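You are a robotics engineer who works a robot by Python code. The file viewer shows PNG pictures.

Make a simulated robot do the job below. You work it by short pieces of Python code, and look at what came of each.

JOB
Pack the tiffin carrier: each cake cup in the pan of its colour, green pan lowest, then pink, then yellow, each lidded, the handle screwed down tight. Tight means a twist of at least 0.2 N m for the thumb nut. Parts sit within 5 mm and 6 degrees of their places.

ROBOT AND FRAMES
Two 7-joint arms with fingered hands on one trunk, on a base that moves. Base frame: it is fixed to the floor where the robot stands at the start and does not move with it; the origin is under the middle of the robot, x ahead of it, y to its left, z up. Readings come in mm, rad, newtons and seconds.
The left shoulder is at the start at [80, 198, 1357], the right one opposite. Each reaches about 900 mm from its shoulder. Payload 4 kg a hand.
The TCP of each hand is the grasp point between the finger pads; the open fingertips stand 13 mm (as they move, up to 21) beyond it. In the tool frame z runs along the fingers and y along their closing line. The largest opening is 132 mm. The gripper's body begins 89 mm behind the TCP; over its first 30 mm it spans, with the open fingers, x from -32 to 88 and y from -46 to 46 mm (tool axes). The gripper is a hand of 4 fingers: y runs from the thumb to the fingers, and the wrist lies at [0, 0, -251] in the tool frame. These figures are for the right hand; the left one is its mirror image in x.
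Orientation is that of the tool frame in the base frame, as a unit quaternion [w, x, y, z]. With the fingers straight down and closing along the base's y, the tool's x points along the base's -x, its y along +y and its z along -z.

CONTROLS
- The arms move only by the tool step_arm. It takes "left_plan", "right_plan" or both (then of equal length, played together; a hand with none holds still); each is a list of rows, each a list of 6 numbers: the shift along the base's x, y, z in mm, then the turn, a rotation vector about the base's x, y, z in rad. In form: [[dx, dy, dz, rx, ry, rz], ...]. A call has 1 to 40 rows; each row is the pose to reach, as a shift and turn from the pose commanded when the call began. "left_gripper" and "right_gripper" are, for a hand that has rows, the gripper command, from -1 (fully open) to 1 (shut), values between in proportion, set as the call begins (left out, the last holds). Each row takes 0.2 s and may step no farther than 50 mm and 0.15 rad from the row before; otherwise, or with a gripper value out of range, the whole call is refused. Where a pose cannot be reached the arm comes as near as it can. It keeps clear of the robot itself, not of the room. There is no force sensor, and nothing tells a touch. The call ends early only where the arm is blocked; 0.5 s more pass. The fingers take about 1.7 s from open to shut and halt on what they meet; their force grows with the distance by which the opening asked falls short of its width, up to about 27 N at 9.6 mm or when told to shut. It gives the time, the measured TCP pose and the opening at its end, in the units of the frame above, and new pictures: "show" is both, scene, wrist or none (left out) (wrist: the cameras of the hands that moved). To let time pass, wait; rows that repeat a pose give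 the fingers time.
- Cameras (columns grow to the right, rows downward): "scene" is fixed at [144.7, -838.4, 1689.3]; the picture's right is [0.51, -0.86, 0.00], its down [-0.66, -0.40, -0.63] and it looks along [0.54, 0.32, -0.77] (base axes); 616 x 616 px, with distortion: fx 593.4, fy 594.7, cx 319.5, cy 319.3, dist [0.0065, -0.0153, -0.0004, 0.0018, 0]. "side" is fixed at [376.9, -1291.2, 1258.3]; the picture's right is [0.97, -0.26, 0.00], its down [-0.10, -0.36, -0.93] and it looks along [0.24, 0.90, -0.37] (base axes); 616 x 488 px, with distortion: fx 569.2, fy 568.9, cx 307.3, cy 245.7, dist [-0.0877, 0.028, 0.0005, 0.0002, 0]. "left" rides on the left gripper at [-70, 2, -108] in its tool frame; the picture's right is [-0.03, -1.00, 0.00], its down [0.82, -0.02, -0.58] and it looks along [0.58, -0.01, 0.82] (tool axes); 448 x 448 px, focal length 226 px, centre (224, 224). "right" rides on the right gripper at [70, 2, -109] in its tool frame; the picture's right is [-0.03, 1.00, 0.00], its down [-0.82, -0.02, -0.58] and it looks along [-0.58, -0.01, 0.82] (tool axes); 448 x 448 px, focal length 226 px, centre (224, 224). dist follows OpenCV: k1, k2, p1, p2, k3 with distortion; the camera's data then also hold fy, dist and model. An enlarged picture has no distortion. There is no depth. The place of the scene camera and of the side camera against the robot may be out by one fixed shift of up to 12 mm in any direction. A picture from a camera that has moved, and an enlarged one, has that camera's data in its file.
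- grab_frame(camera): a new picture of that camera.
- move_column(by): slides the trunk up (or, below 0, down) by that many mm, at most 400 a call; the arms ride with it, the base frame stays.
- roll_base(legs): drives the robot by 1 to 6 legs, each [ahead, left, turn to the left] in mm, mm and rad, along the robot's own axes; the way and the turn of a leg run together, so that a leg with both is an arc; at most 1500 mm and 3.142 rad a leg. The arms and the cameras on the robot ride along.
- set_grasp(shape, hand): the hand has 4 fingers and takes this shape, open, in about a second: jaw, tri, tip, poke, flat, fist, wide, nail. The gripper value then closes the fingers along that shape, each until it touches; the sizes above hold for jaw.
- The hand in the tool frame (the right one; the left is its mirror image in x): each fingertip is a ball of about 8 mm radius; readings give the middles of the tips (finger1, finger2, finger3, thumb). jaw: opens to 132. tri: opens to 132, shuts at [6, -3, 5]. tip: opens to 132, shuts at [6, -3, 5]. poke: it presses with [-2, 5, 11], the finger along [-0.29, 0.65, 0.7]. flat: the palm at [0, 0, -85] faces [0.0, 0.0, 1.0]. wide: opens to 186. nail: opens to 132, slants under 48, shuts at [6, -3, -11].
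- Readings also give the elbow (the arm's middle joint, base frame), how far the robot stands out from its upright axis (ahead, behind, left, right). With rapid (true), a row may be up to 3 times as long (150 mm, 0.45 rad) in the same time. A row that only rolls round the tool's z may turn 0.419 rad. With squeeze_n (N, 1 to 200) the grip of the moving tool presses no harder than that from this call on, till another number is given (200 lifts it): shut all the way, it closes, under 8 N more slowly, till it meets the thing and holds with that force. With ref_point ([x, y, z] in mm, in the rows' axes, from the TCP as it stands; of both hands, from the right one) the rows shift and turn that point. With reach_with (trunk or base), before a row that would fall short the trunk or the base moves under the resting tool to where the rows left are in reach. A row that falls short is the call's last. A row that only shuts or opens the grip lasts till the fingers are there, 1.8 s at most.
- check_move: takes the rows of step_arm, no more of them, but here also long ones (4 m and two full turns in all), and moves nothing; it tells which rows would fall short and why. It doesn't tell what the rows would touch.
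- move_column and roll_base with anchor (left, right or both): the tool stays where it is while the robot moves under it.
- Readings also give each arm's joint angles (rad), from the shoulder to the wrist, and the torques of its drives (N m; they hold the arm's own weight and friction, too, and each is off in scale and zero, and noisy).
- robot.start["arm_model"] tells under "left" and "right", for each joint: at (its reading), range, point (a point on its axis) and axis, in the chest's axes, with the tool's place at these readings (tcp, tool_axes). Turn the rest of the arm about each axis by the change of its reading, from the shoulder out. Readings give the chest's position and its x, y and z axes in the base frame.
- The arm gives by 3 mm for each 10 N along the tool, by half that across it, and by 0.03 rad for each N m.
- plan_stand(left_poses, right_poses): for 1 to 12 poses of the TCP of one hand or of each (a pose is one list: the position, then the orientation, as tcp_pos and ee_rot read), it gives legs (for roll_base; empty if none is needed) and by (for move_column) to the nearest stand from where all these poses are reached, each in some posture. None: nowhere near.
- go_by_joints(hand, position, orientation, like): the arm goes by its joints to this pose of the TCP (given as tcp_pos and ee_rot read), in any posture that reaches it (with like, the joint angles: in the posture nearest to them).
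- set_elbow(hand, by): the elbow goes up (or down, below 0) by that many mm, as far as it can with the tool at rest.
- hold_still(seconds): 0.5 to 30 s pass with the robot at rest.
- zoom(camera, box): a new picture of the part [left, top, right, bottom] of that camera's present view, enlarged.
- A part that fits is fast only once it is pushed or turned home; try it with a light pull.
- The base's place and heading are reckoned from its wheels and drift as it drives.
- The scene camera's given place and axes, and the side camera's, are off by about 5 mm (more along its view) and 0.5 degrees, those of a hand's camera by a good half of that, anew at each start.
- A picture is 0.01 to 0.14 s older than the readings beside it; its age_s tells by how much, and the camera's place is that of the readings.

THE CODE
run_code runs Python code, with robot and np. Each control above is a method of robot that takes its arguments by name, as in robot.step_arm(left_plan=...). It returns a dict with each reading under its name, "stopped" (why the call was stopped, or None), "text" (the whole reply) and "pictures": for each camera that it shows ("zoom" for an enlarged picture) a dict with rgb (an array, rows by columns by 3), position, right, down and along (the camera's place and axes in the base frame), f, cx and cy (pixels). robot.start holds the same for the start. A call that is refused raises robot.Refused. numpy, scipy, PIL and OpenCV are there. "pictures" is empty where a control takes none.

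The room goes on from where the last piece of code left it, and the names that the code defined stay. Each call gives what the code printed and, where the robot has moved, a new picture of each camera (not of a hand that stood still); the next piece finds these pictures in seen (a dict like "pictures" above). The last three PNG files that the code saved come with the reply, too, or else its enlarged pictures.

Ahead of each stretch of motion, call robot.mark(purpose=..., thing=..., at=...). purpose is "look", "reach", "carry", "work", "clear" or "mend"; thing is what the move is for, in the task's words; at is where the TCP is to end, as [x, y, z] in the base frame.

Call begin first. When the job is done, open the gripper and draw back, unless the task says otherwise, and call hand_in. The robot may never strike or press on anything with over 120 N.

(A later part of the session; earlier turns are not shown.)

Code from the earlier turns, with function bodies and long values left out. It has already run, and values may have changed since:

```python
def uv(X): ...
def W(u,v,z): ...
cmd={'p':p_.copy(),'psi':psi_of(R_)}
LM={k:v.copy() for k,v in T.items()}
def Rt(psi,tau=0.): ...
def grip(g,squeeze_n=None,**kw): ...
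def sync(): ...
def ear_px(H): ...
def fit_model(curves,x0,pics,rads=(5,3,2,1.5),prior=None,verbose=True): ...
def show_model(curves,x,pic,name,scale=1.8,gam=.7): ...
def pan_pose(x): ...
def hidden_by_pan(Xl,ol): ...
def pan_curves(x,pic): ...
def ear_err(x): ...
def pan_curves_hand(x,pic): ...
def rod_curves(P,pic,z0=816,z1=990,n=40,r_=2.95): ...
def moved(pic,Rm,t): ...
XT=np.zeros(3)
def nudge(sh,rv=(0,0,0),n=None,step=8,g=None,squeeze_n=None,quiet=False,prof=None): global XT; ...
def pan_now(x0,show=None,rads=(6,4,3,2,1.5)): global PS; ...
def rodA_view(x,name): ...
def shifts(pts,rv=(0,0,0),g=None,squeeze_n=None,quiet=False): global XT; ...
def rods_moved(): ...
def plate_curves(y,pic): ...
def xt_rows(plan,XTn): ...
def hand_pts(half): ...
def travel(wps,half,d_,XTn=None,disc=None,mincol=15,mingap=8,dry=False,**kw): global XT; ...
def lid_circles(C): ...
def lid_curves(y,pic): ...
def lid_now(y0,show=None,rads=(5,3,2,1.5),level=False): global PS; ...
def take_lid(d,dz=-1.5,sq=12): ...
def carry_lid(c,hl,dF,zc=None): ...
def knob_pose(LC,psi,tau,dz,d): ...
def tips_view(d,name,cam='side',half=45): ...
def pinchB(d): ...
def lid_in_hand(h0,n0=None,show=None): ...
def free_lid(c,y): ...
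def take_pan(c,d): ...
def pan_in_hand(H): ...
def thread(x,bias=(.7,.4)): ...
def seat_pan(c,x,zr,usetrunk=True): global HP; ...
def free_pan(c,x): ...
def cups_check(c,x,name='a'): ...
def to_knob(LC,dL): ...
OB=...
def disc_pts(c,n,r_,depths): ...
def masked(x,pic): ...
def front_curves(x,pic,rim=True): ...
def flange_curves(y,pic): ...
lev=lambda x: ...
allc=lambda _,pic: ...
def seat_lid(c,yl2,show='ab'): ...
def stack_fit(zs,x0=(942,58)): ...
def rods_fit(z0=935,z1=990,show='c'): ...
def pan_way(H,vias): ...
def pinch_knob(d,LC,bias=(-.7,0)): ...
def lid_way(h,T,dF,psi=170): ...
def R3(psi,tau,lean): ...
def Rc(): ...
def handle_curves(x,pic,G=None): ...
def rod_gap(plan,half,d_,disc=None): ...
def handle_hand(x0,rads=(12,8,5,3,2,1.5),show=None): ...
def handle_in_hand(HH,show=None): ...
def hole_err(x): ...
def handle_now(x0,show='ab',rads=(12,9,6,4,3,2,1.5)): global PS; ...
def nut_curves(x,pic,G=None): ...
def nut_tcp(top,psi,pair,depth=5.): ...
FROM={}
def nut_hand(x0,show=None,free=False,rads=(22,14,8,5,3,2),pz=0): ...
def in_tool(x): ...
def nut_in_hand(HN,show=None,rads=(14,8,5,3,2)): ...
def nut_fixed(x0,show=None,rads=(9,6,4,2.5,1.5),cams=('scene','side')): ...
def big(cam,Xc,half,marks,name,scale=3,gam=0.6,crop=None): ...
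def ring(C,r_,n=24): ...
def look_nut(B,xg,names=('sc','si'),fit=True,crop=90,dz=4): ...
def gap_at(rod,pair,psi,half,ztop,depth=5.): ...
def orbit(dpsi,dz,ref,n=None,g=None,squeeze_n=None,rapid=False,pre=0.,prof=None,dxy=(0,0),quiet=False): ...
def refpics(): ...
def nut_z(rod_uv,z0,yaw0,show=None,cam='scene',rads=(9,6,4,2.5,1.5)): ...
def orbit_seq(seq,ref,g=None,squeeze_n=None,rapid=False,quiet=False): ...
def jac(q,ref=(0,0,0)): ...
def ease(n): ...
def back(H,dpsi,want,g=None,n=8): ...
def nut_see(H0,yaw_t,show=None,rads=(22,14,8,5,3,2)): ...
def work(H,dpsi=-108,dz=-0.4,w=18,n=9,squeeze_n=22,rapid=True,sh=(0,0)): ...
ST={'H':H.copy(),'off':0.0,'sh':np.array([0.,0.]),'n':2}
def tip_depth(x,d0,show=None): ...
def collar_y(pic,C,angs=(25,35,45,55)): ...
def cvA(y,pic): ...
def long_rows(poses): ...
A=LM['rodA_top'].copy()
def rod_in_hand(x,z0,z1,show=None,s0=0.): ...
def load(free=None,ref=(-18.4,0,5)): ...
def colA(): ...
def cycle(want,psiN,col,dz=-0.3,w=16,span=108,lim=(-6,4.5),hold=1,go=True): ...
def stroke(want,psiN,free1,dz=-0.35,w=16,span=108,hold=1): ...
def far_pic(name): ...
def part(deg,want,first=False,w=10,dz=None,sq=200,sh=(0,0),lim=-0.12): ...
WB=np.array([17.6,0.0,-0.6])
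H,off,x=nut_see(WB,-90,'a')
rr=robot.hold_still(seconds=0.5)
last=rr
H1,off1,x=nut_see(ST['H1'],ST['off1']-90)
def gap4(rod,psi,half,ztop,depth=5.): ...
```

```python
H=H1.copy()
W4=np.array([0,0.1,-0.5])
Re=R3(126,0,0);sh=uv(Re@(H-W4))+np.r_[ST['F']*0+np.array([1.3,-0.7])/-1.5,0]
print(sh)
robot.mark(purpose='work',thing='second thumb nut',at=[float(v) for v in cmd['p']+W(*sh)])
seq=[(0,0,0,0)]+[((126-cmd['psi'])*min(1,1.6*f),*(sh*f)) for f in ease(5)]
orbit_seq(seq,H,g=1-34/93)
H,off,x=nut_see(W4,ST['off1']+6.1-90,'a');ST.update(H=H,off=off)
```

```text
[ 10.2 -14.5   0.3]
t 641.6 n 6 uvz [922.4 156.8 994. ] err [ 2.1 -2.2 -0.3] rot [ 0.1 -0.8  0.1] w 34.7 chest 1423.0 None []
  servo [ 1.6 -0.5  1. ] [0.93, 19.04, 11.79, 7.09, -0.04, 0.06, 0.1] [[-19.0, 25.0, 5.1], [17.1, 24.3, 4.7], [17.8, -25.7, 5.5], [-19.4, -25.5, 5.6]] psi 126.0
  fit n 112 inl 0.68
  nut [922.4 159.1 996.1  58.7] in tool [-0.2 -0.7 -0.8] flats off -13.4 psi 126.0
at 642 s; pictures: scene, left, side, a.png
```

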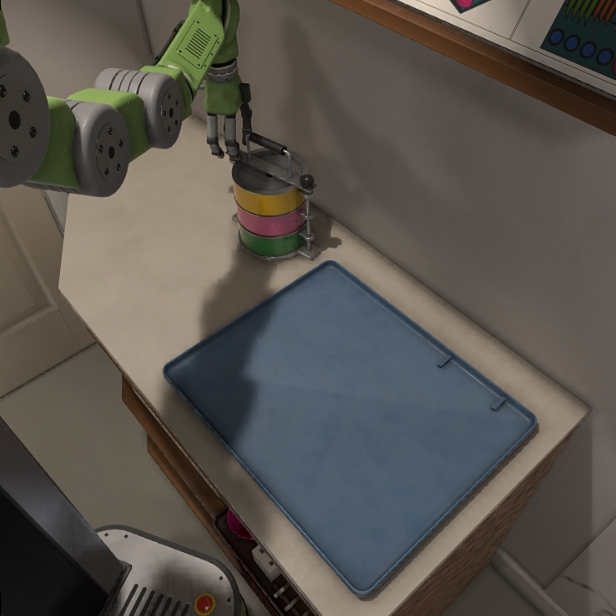

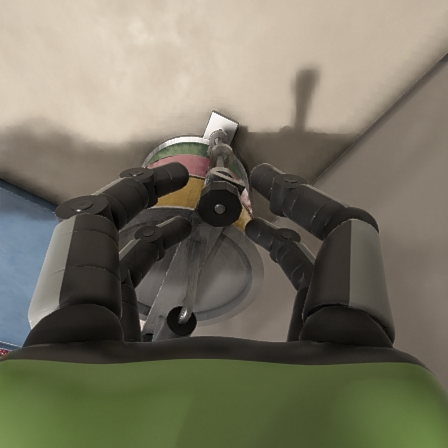

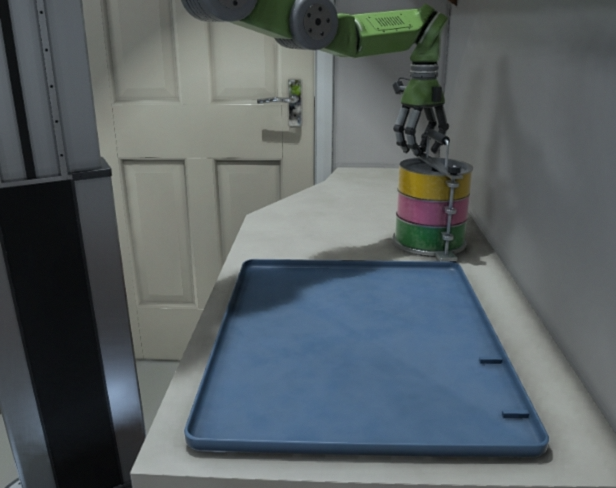

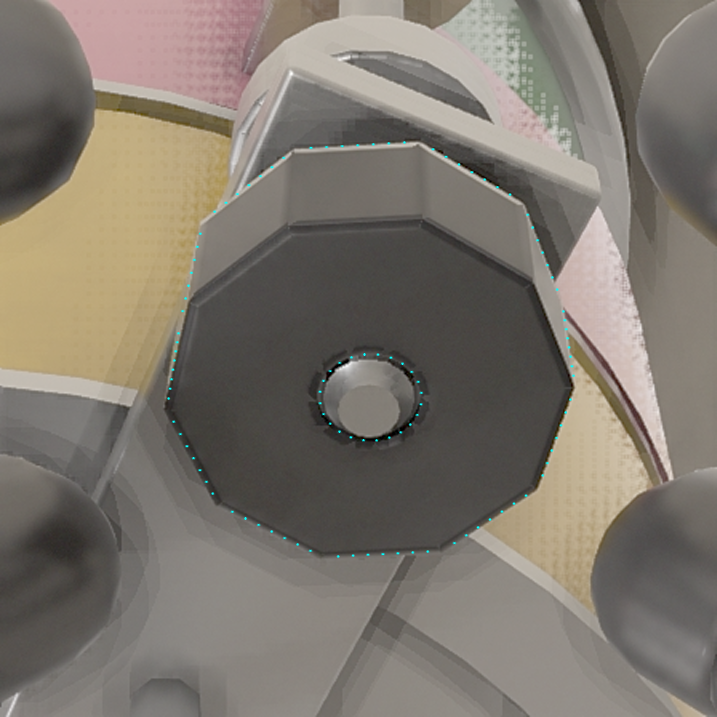

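```python
grip(1.0,squeeze_n=200)
H1,off1,x=nut_see(H,off-90,'a');load(None,(0,0,5));ST.update(H1=H1,off1=off1,H=H1.copy());print(last['left_fingertips'])
look_nut(A,np.r_[919.2,146.9,993.7,x[3],0,0],fit=False,dz=4)
```

```text
t 644.5 n 1 uvz [922.  157.2 994.1] err [ 0.1 -1.3 -1.2] rot [ 0.3 -0.8  0.2] w 0.0 chest 1423.1 None []
  fit n 107 inl 0.68
  nut [922.4 159.  996.3  23.6] in tool [ 0.4 -0.7 -0.9] flats off -12.4 psi 126.1
  F [ 2.5 -1.1] twist -0.035 [-0.73, 20.6, 12.62, 7.75, 0.59, 0.22, 0.02]
[[-18.1, 4.7, 4.7], [17.2, 5.2, 3.4], [17.7, -4.8, 5.5], [-19.4, -5.7, 5.2]]
at 644 s; pictures: scene, left, side, a.png, sc.png, si.png
```

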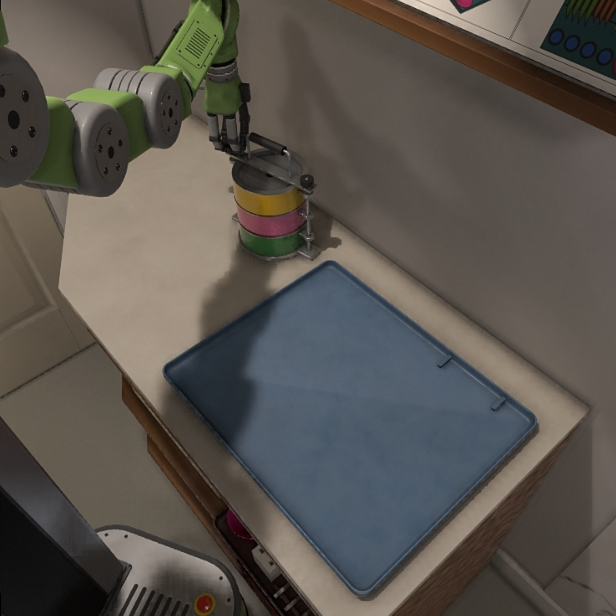

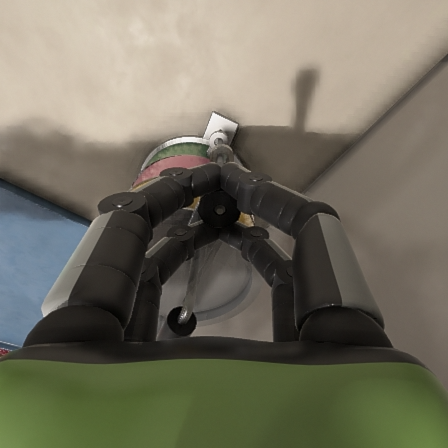

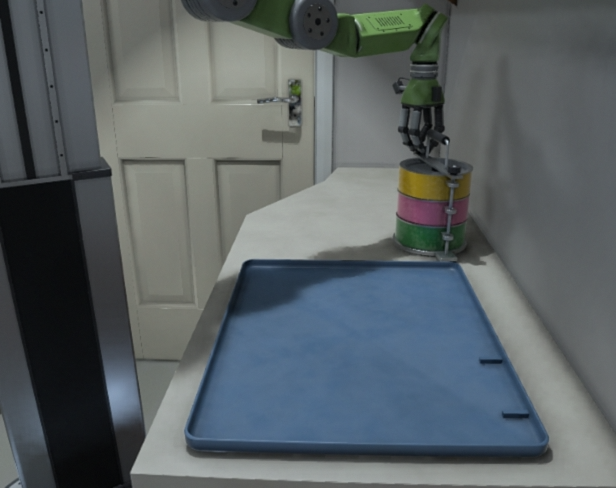

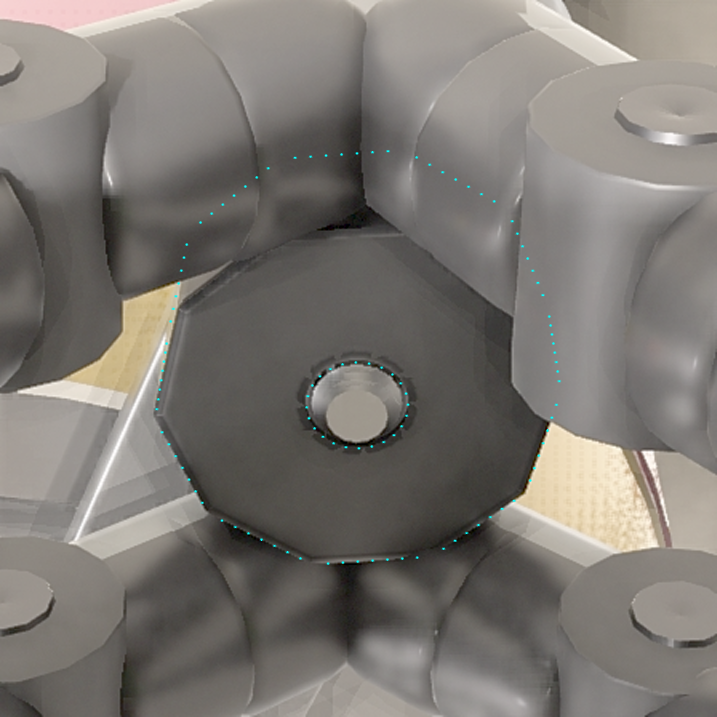

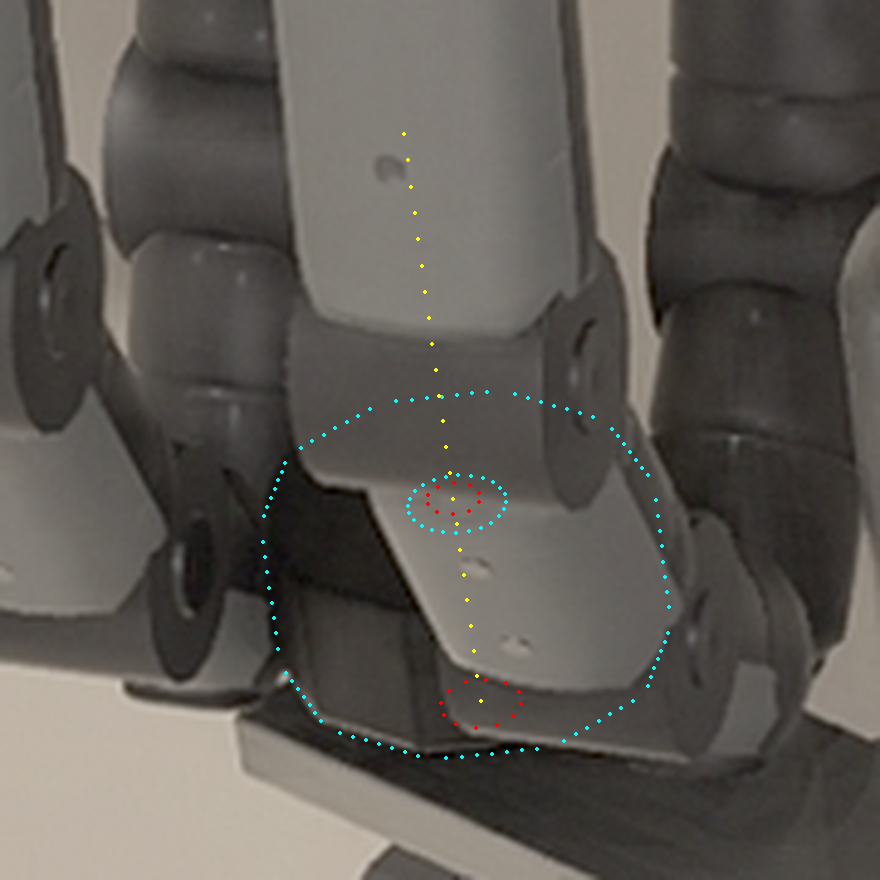

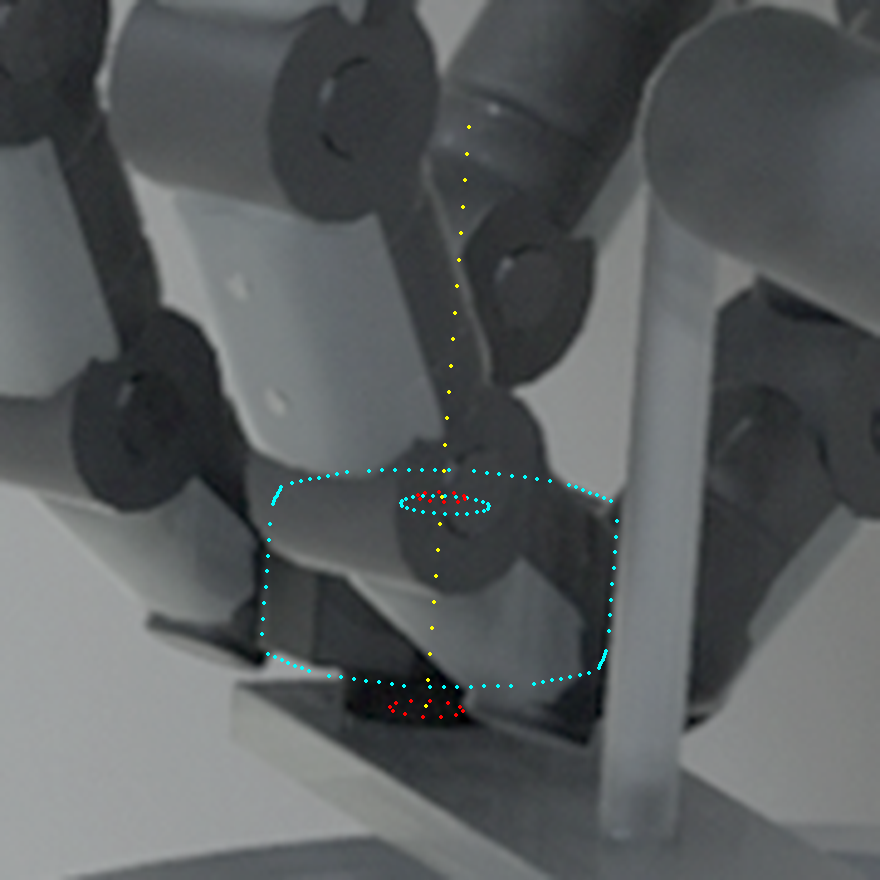

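```python
part(12,W4,lim=-0.4,sh=tuple(-0.25*np.array([2.5,-1.1])))
```

```text
fit n 95 inl 0.59
  nut [921.5 159.6 995.6  19.2] in tool [-0.6 -0.9 -2.3] flats off -4.9 psi 114.1
  F [ 2.3 -1.1] twist -0.035 [-0.56, 19.15, 12.13, 7.45, 0.65, 0.23, 0.02]
part 12 psi 114.0 lag 7.5 t 645.3 None tips [[-18.1, 4.7, 4.7], [18.0, 3.9, 3.5], [18.1, -5.3, 4.2], [-19.6, -5.2, 4.0]]
at 645 s; pictures: scene, left, side, a.png
```

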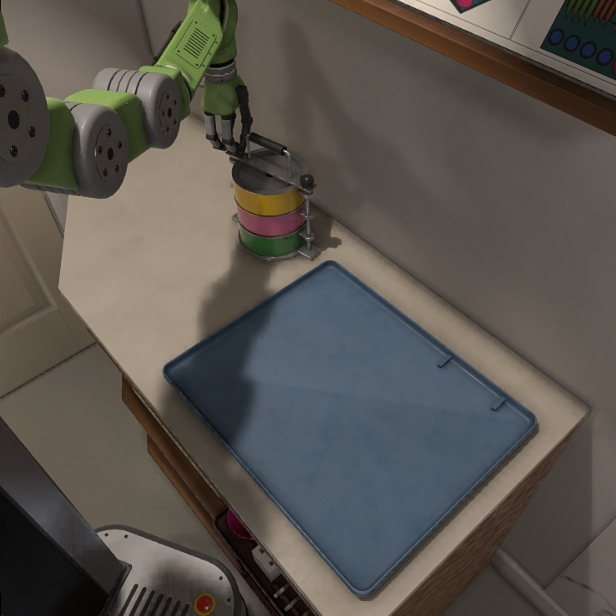

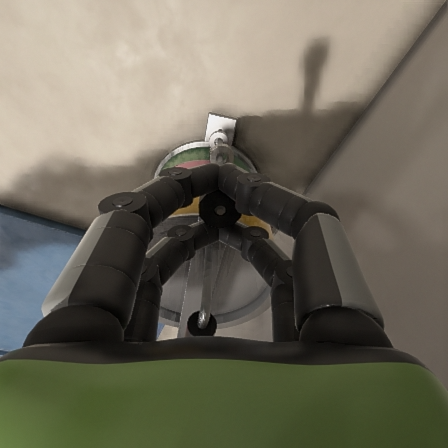

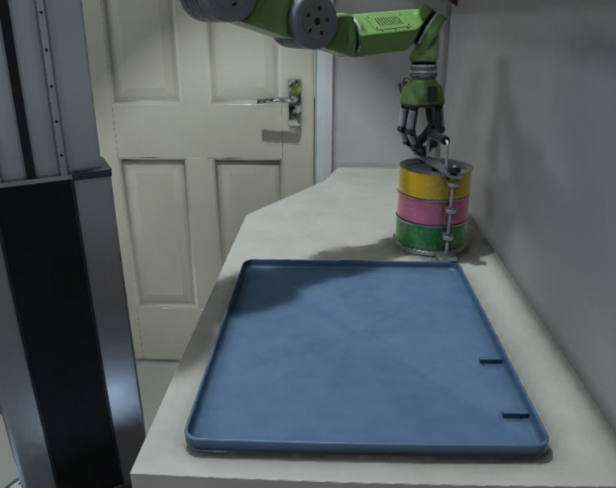

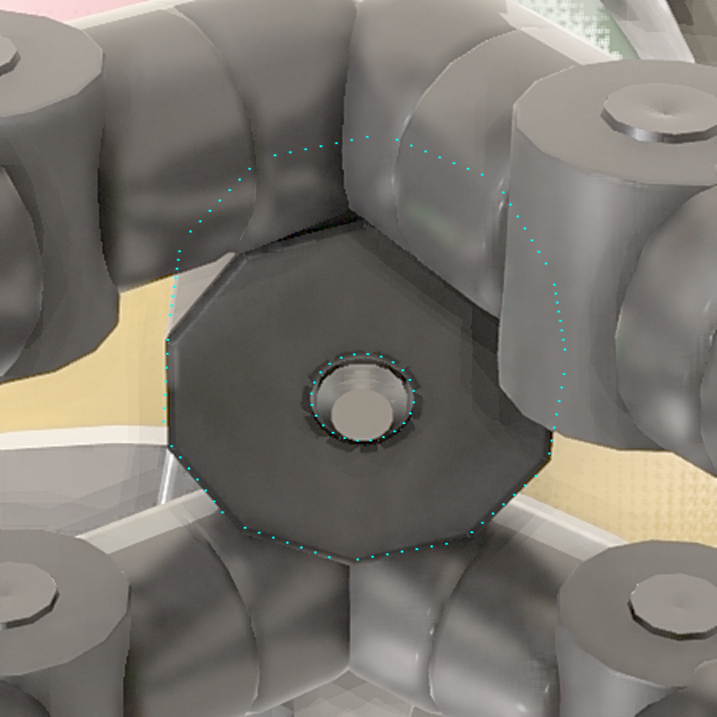

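```python
H=np.array([0.3,-0.7,-0.9]);WB=np.array([17.8,0.0,-0.9])
sh=uv(Rc()@(H-WB))+np.r_[np.array([2.3,-1.1])/-2.0*0,0];print(sh)
robot.mark(purpose='work',thing='second thumb nut',at=[float(v) for v in cmd['p']+W(*sh)])
seq=[(0,0,0,0)]+[(0,*(sh*f)) for f in ease(4)]
orbit_seq(seq,H,g=1-34/93)
H,off,x=nut_see(WB,-1.5-90,'a');ST.update(H=H,off=off)
```

```text
[-6.5 16.3  0. ]
t 647.4 n 5 uvz [915.3 174.2 993.9] err [ 0.9 -0.7  0.6] rot [-0.2 -0.9  0.2] w 34.6 chest 1423.1 None []
  servo [-0.7  0.2  0.7] [0.91, 19.78, 11.88, 7.11, -0.12, 0.14, 0.0] [[-18.4, 25.4, 5.4], [18.1, 24.0, 5.3], [18.2, -25.5, 5.1], [-19.2, -24.1, 5.4]] psi 114.0
  fit n 113 inl 0.69
  nut [920.9 158.4 994.4  23. ] in tool [18.2  0.3 -0.2] flats off -1.1 psi 114.1
at 647 s; pictures: scene, left, side, a.png
```

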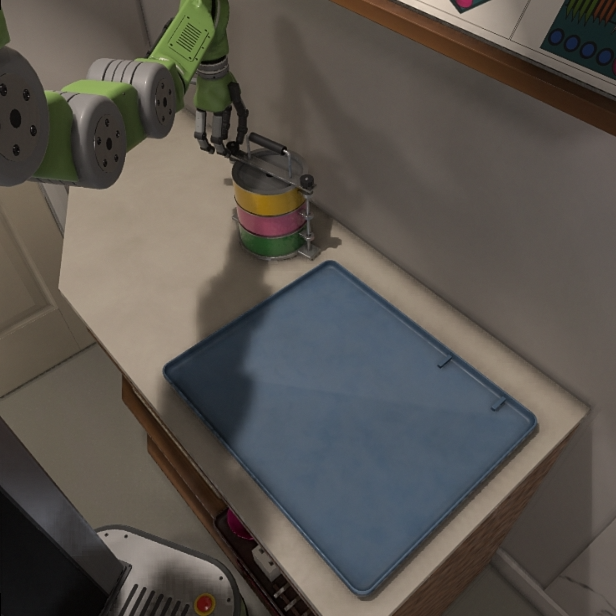

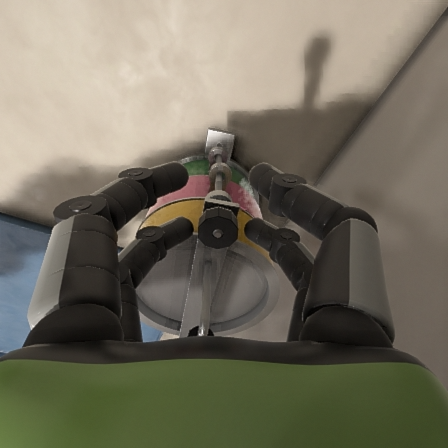

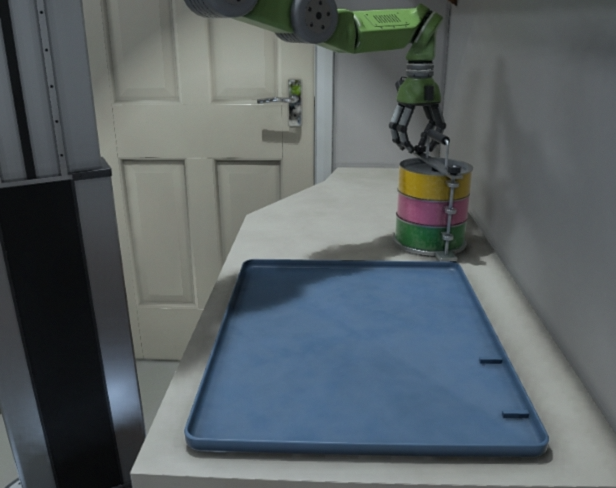

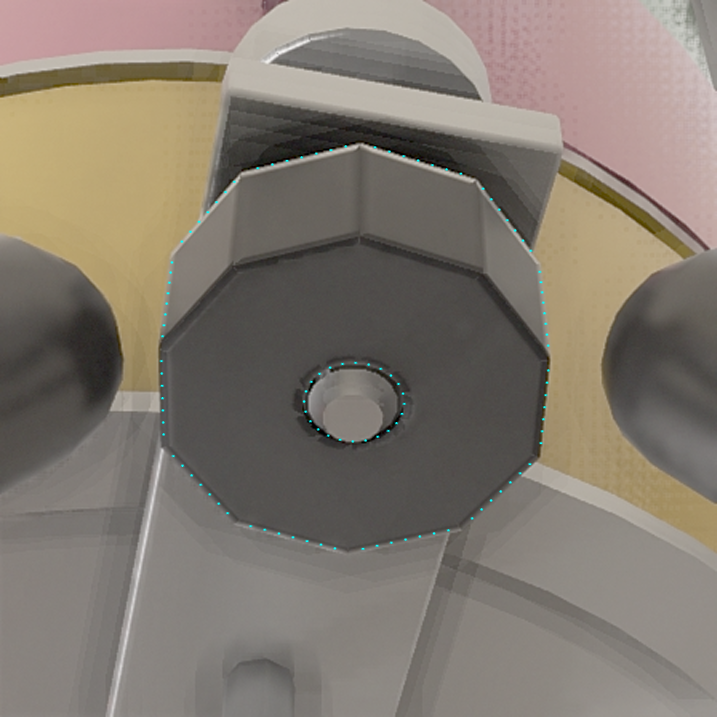

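```python
grip(1-10/93,squeeze_n=200)
H1,off1,x=nut_see(H,off-90);load(None,(18,0,5));ST.update(H1=H1,off1=off1,H=H1.copy());print(last['left_fingertips'])
for i in range(2):
    part(4,WB,lim=-0.4,dz=0)
```

```text
t 652.6 n 1 uvz [915.  173.3 993.7] err [ 1.3 -1.8 -0.4] rot [-0.1 -1.1  0.3] w 19.4 chest 1423.1 None []
  fit n 112 inl 0.67
  nut [921.  158.2 994.4  22.4] in tool [18.3  0.1 -0.9] flats off -1.8 psi 114.2
  F [0.9 0.5] twist -0.103 [0.57, 21.08, 12.66, 7.72, 0.01, -0.02, -0.03]
[[-17.8, 3.2, -1.3], [18.4, 17.9, 4.0], [18.3, -17.1, 4.6], [-18.1, -6.9, -0.2]]
  fit n 113 inl 0.69
  nut [921.9 158.4 993.6  22.2] in tool [18.2  0.2 -0.7] flats off 1.7 psi 110.5
  F [0.7 1.3] twist -0.265 [1.21, 21.19, 12.64, 7.5, -0.08, -0.18, -0.19]
part 4 psi 110.0 lag 3.5 t 654.6 None tips [[-17.8, 3.2, -1.3], [18.4, 17.9, 4.0], [17.9, -17.9, 3.9], [-18.1, -6.9, -0.2]]
  fit n 113 inl 0.73
  nut [923.1 158.6 994.6  22.6] in tool [16.9  0.3 -0.6] flats off 6.4 psi 106.2
  F [1.1 2.7] twist -0.248 [1.43, 22.18, 12.87, 7.87, -0.41, -0.49, -0.16]
part 4 psi 106.0 lag 4.7 t 656.8 None tips [[-17.8, 3.2, -1.3], [18.4, 17.9, 4.0], [17.9, -17.9, 3.9], [-18.1, -6.9, -0.2]]
at 658 s; pictures: scene, left, side, a.png
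```

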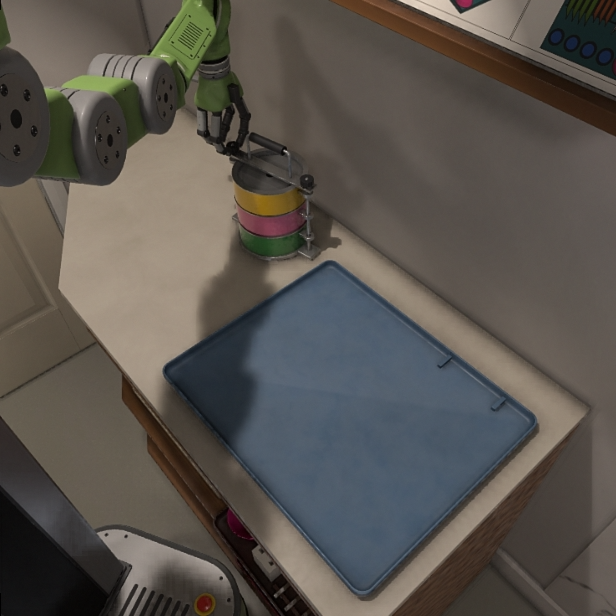

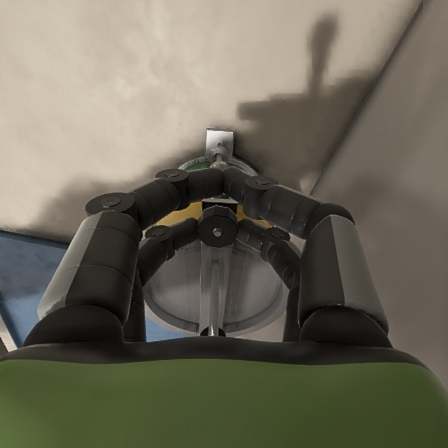

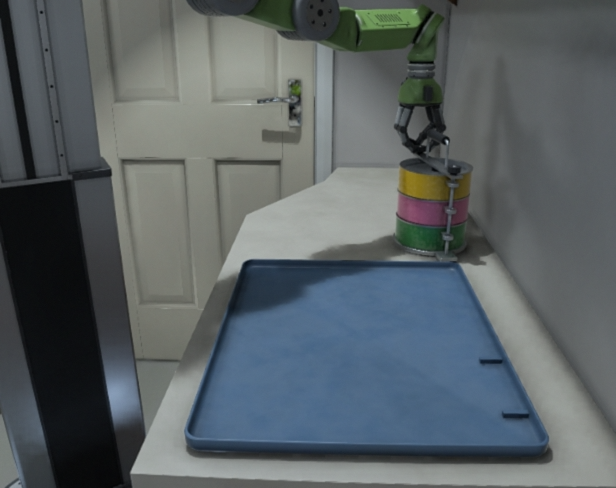

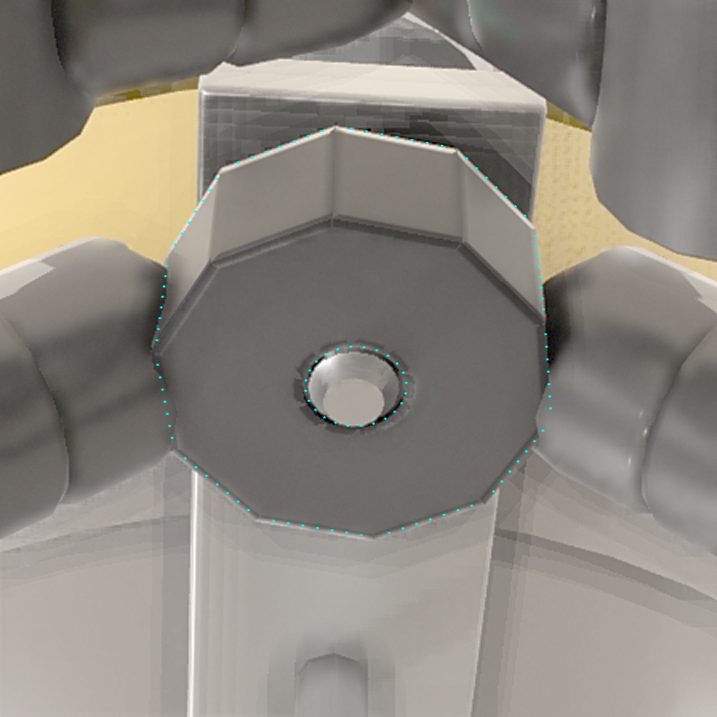

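```python
part(3.5,WB,lim=-0.4,dz=0)
```

```text
fit n 113 inl 0.71
  nut [922.9 157.8 995.   22.2] in tool [15.4  0.4 -0.8] flats off 9.7 psi 102.5
  F [0.3 4.4] twist -0.128 [2.36, 22.93, 13.47, 8.33, -1.02, -0.83, -0.05]
part 4 psi 102.5 lag 3.3 t 661.2 None tips [[-17.8, 3.2, -1.3], [18.4, 17.9, 4.0], [18.1, -16.3, 4.5], [-18.1, -6.9, -0.2]]
at 663 s; pictures: scene, left, side, a.png
```

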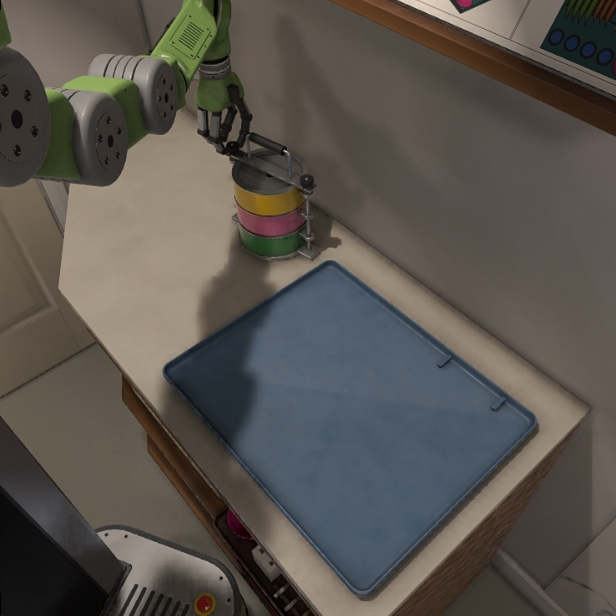

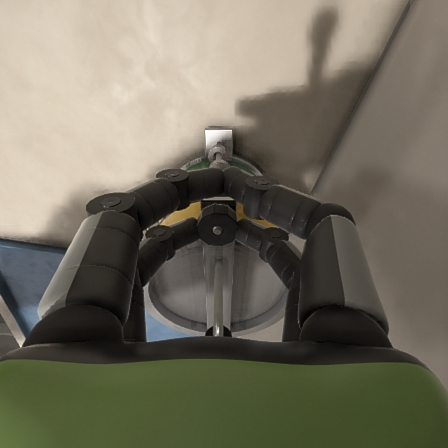

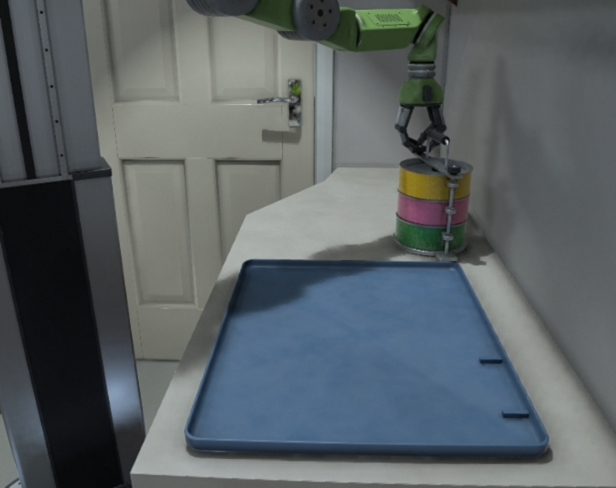

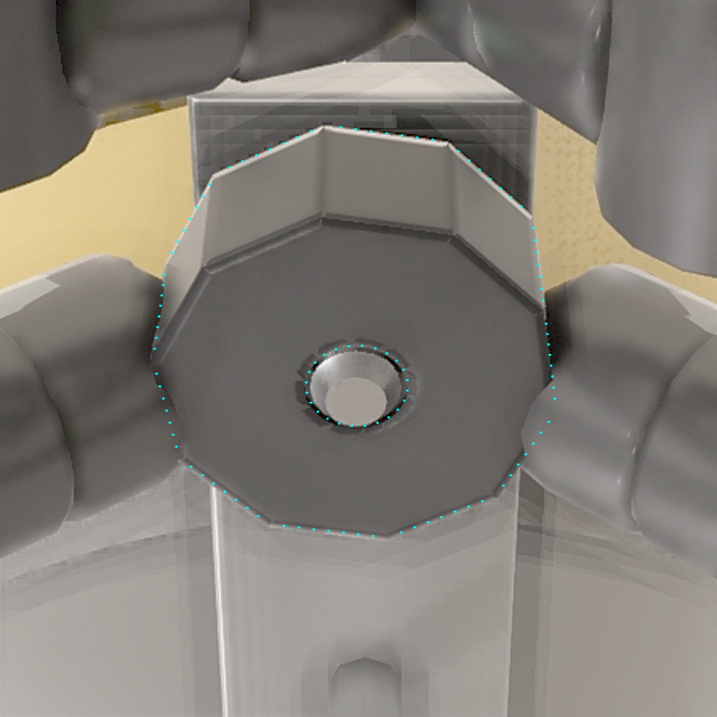

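```python
H=np.array([18.3,0.1,-0.9])
orbit_seq([(0,0,0,0),(2.0,0,0,0)],H,g=1-30/93)
H,off,x=nut_see(H,7.5-90,'a');ST.update(H=H,off=off)
```

```text
t 666.1 n 2 uvz [918.3 174.2 995.4] err [-1.1  1.5  1.4] rot [-0.3 -1.2 -0.1] w 30.3 chest 1423.6 None []
  servo [-1.   2.   1.6] [0.57, 19.82, 11.08, 6.45, 0.01, 0.03, 0.11] [[-18.0, 23.7, 5.6], [17.4, 22.2, 5.7], [17.6, -23.0, 5.0], [-17.9, -23.0, 4.6]] psi 104.5
  fit n 113 inl 0.7
  nut [921.8 157.3 995.1  22.7] in tool [17.7  1.   0.6] flats off 8.4 psi 104.4
at 666 s; pictures: scene, left, side, a.png
```

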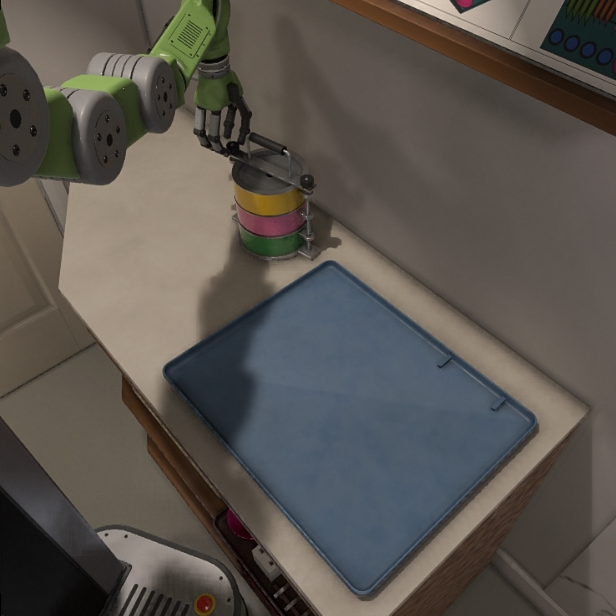

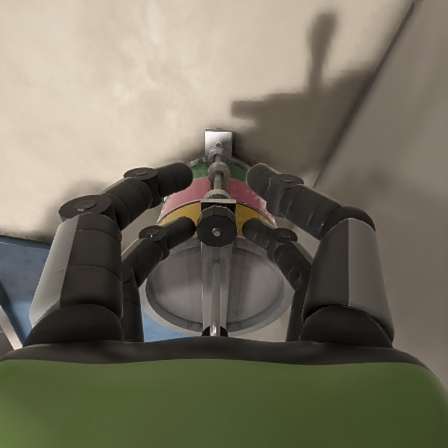

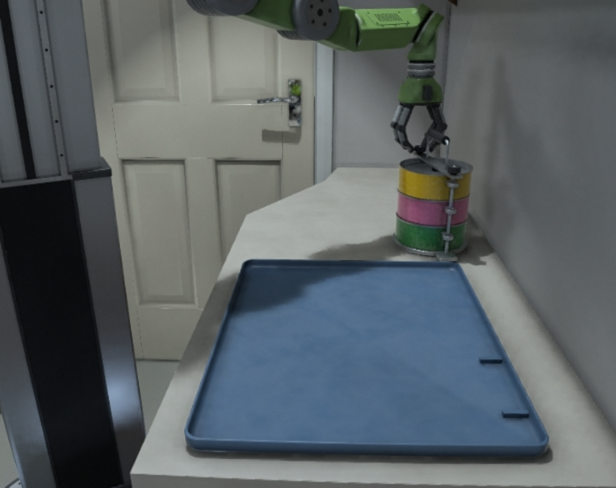

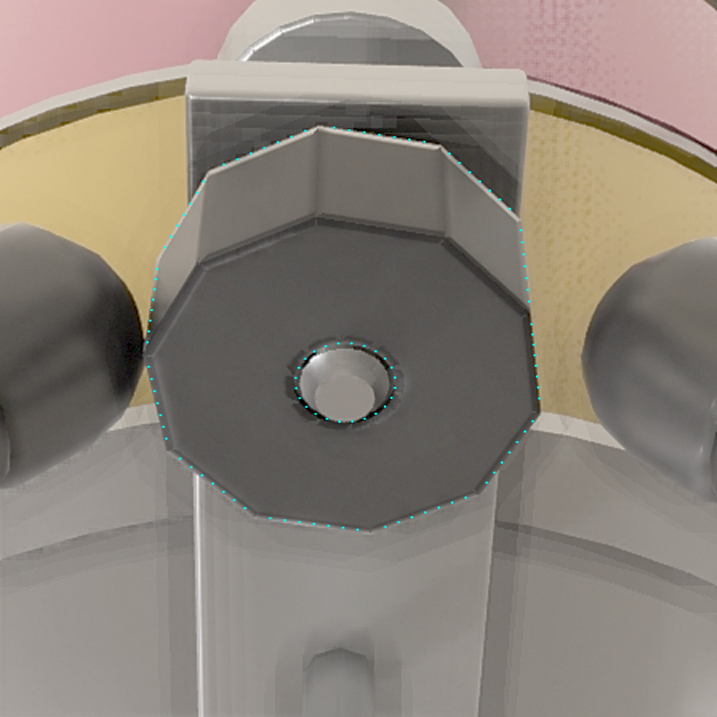

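```python
dl=uv(Rc()@(H-np.array([17.9,0.1,-0.7])));print(dl)
shifts([tuple(dl)]*5,g=1-10/93,squeeze_n=200)
H1,off1,x=nut_see(np.array([17.9,0.1,-0.7]),off-90);load(None,(18,0,5));ST.update(H1=H1,off1=off1,H=H1.copy());print(last['left_fingertips'])
part(2.0,WB,lim=-0.4,dz=0)
```

```text
[-0.9 -0.  -1.3]
t 667.6 n 5 uvz [917.  172.3 992.7] err [-0.4 -2.4 -1.5] rot [-0.4 -1.1 -0.2] w 14.0 chest 1423.6 None []
  servo [-0.8 -0.  -2.1] [2.04, 20.8, 12.26, 6.98, -0.67, -0.39, 0.05]
  fit n 113 inl 0.68
  nut [921.5 158.5 993.7  22.4] in tool [16.9 -0.7 -1.4] flats off 8.2 psi 104.3
  F [-0.6  2.6] twist -0.006 [2.04, 20.8, 12.26, 6.98, -0.67, -0.39, 0.05]
[[-18.2, 5.8, 1.4], [17.5, 17.1, 4.8], [18.2, -19.2, 6.5], [-18.3, -4.9, 1.5]]
  fit n 113 inl 0.71
  nut [921.9 158.2 993.3  22.8] in tool [16.9 -0.6 -1. ] flats off 10.0 psi 102.8
  F [-0.1  2.9] twist -0.005 [2.13, 20.72, 12.76, 7.8, -0.56, -0.47, 0.06]
part 2 psi 102.5 lag 1.8 t 668.3 None tips [[-18.2, 5.8, 1.4], [18.2, 18.1, 5.0], [18.2, -19.2, 6.5], [-18.8, -5.6, 2.1]]
at 668 s; pictures: scene, left, side, a.png
```

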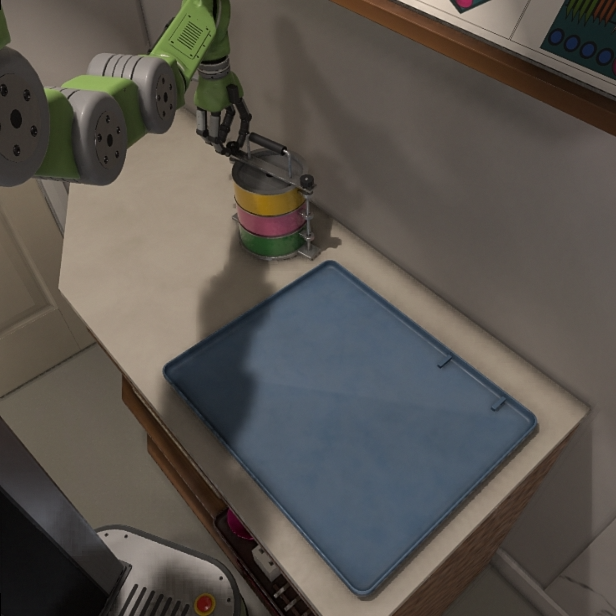

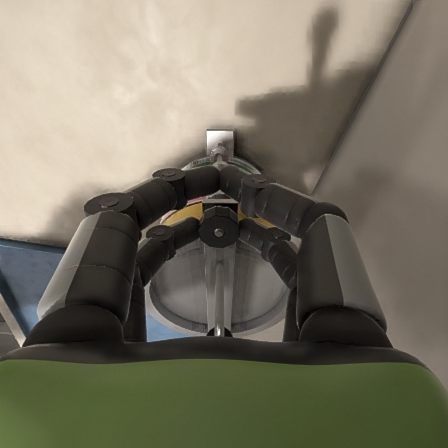

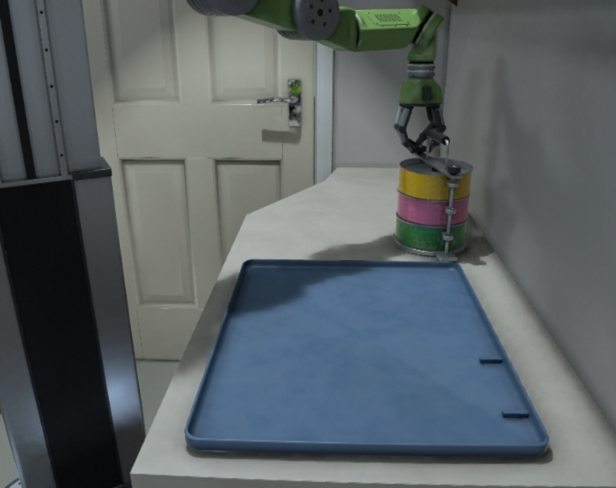

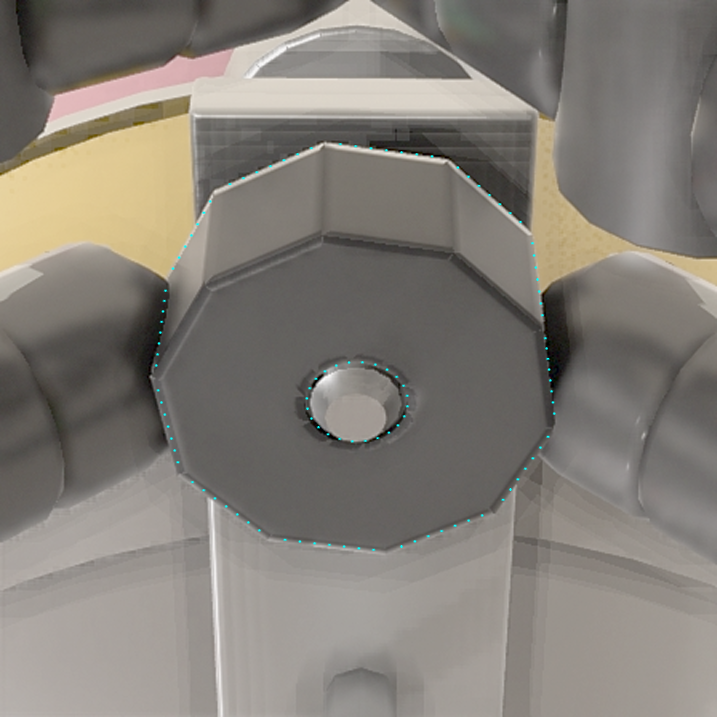

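```python
B=LM['rodB_top'].copy();dB=W(-2.6,-6.5,-1.6)
WA=np.array([-18.1,0.2,-0.7])
Tb=np.r_[B[:2],994.0]-Rt(132,0)@WA-dB;Tb104=np.r_[B[:2],994.0]-Rt(104,0)@WA-dB
robot.mark(purpose='clear',thing='second thumb nut',at=[float(v) for v in cmd['p']+[0,0,22]])
grip(1-38/93);print(sync())
OB['nutA']=[A.copy(),13.3,994.3];OB['nutB'][0]=B.copy()
FROM.clear();FROM.update({'nutA':2,'rodA_top':2,'end1':2,'stack':2})
p0=cmd['p'].copy()
wps=[(p0+[0,0,23],103.5,0),(Tb104+[0,0,22],104,0),(Tb+[0,0,15],132,0)]
robot.mark(purpose='reach',thing='first thumb nut',at=[float(v) for v in Tb])
travel(wps,27,W(-2.6,-9,-1.5),XTn=XT,mingap=3,dry=True,blend=10)
print(uv(p0),uv(Tb104),uv(Tb))
```

```text
t 669.3 n 1 uvz [917.2 174.8 995.3] err [-0.4  0.2  3.1] rot [-0.3 -0.9  0.4] w 38.4 chest 1424.0 None []
[-0.5  1.7  1.1]
  rows 11 {'col': 153.0, 'err': 0.0, 'speed': 0.74, 'q6': 2.31, 'elbow': 1223.0} rod gap ((5.3, 'nutB', 10), 36.2, [(7.3, 'grip0', 5), (7.3, 'grip1', 5)]) every row is in reach
[917.1 176.3 993.2] [969.1 -42.4 994.9] [976.7 -38.2 994.9]
at 669 s; pictures: scene, left, side
```

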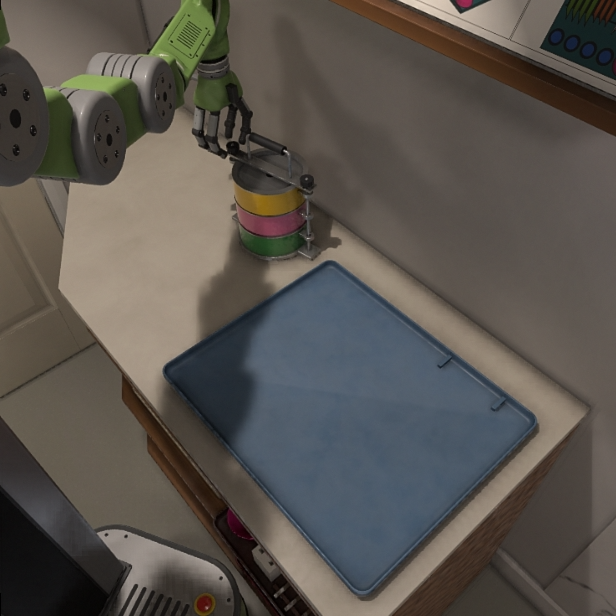

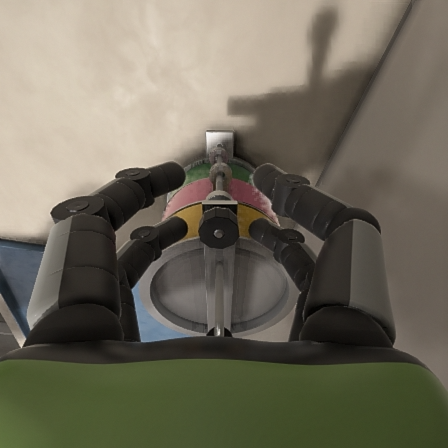

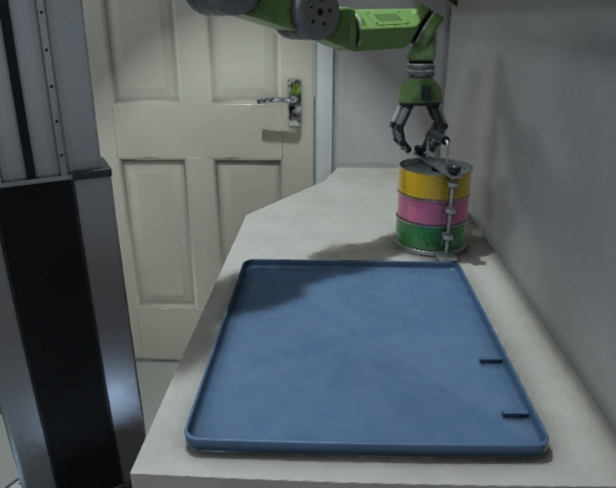

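```python
travel(wps,32,W(-2.6,-9,-1.5),XTn=XT,mingap=3,blend=10,g=1-48/93)
H,off,x=nut_see(WA+[0,0,15],-90,'a');ST.update(H=H,off=off)
xa=nut_fixed(np.array([919.2,146.9,993.7,22.5,0,0]),show='b')
```

```text
rows 11 {'col': 153.0, 'err': 0.0, 'speed': 0.74, 'q6': 2.31, 'elbow': 1223.0} rod gap ((9.5, 'nutB', 10), 34.0, [(12.3, 'grip0', 5), (12.3, 'grip1', 5)]) every row is in reach
t 672.7 n 11 uvz [ 978.4  -39.6 1009.4] err [ 1.7 -1.4 -0.5] rot [ 0.1 -1.2 -0. ] w 47.6 chest 1423.3 None []
  servo [ 0.6 -0.9 -1.4] col 160 [1.35, 0.54, 0.46, 0.83, 2.32, 2.28, -0.4]
  fit n 113 inl 0.84
  nut [964.5 -25.4 995.9  41.8] in tool [-19.    0.6  12.3] flats off -0.1 psi 131.9
  fit n 142 inl 0.87
  nut [919.26, 146.93, 993.76, 27.12, -2.09, 0.11]
at 673 s; pictures: scene, left, side, a.png, b.png
```

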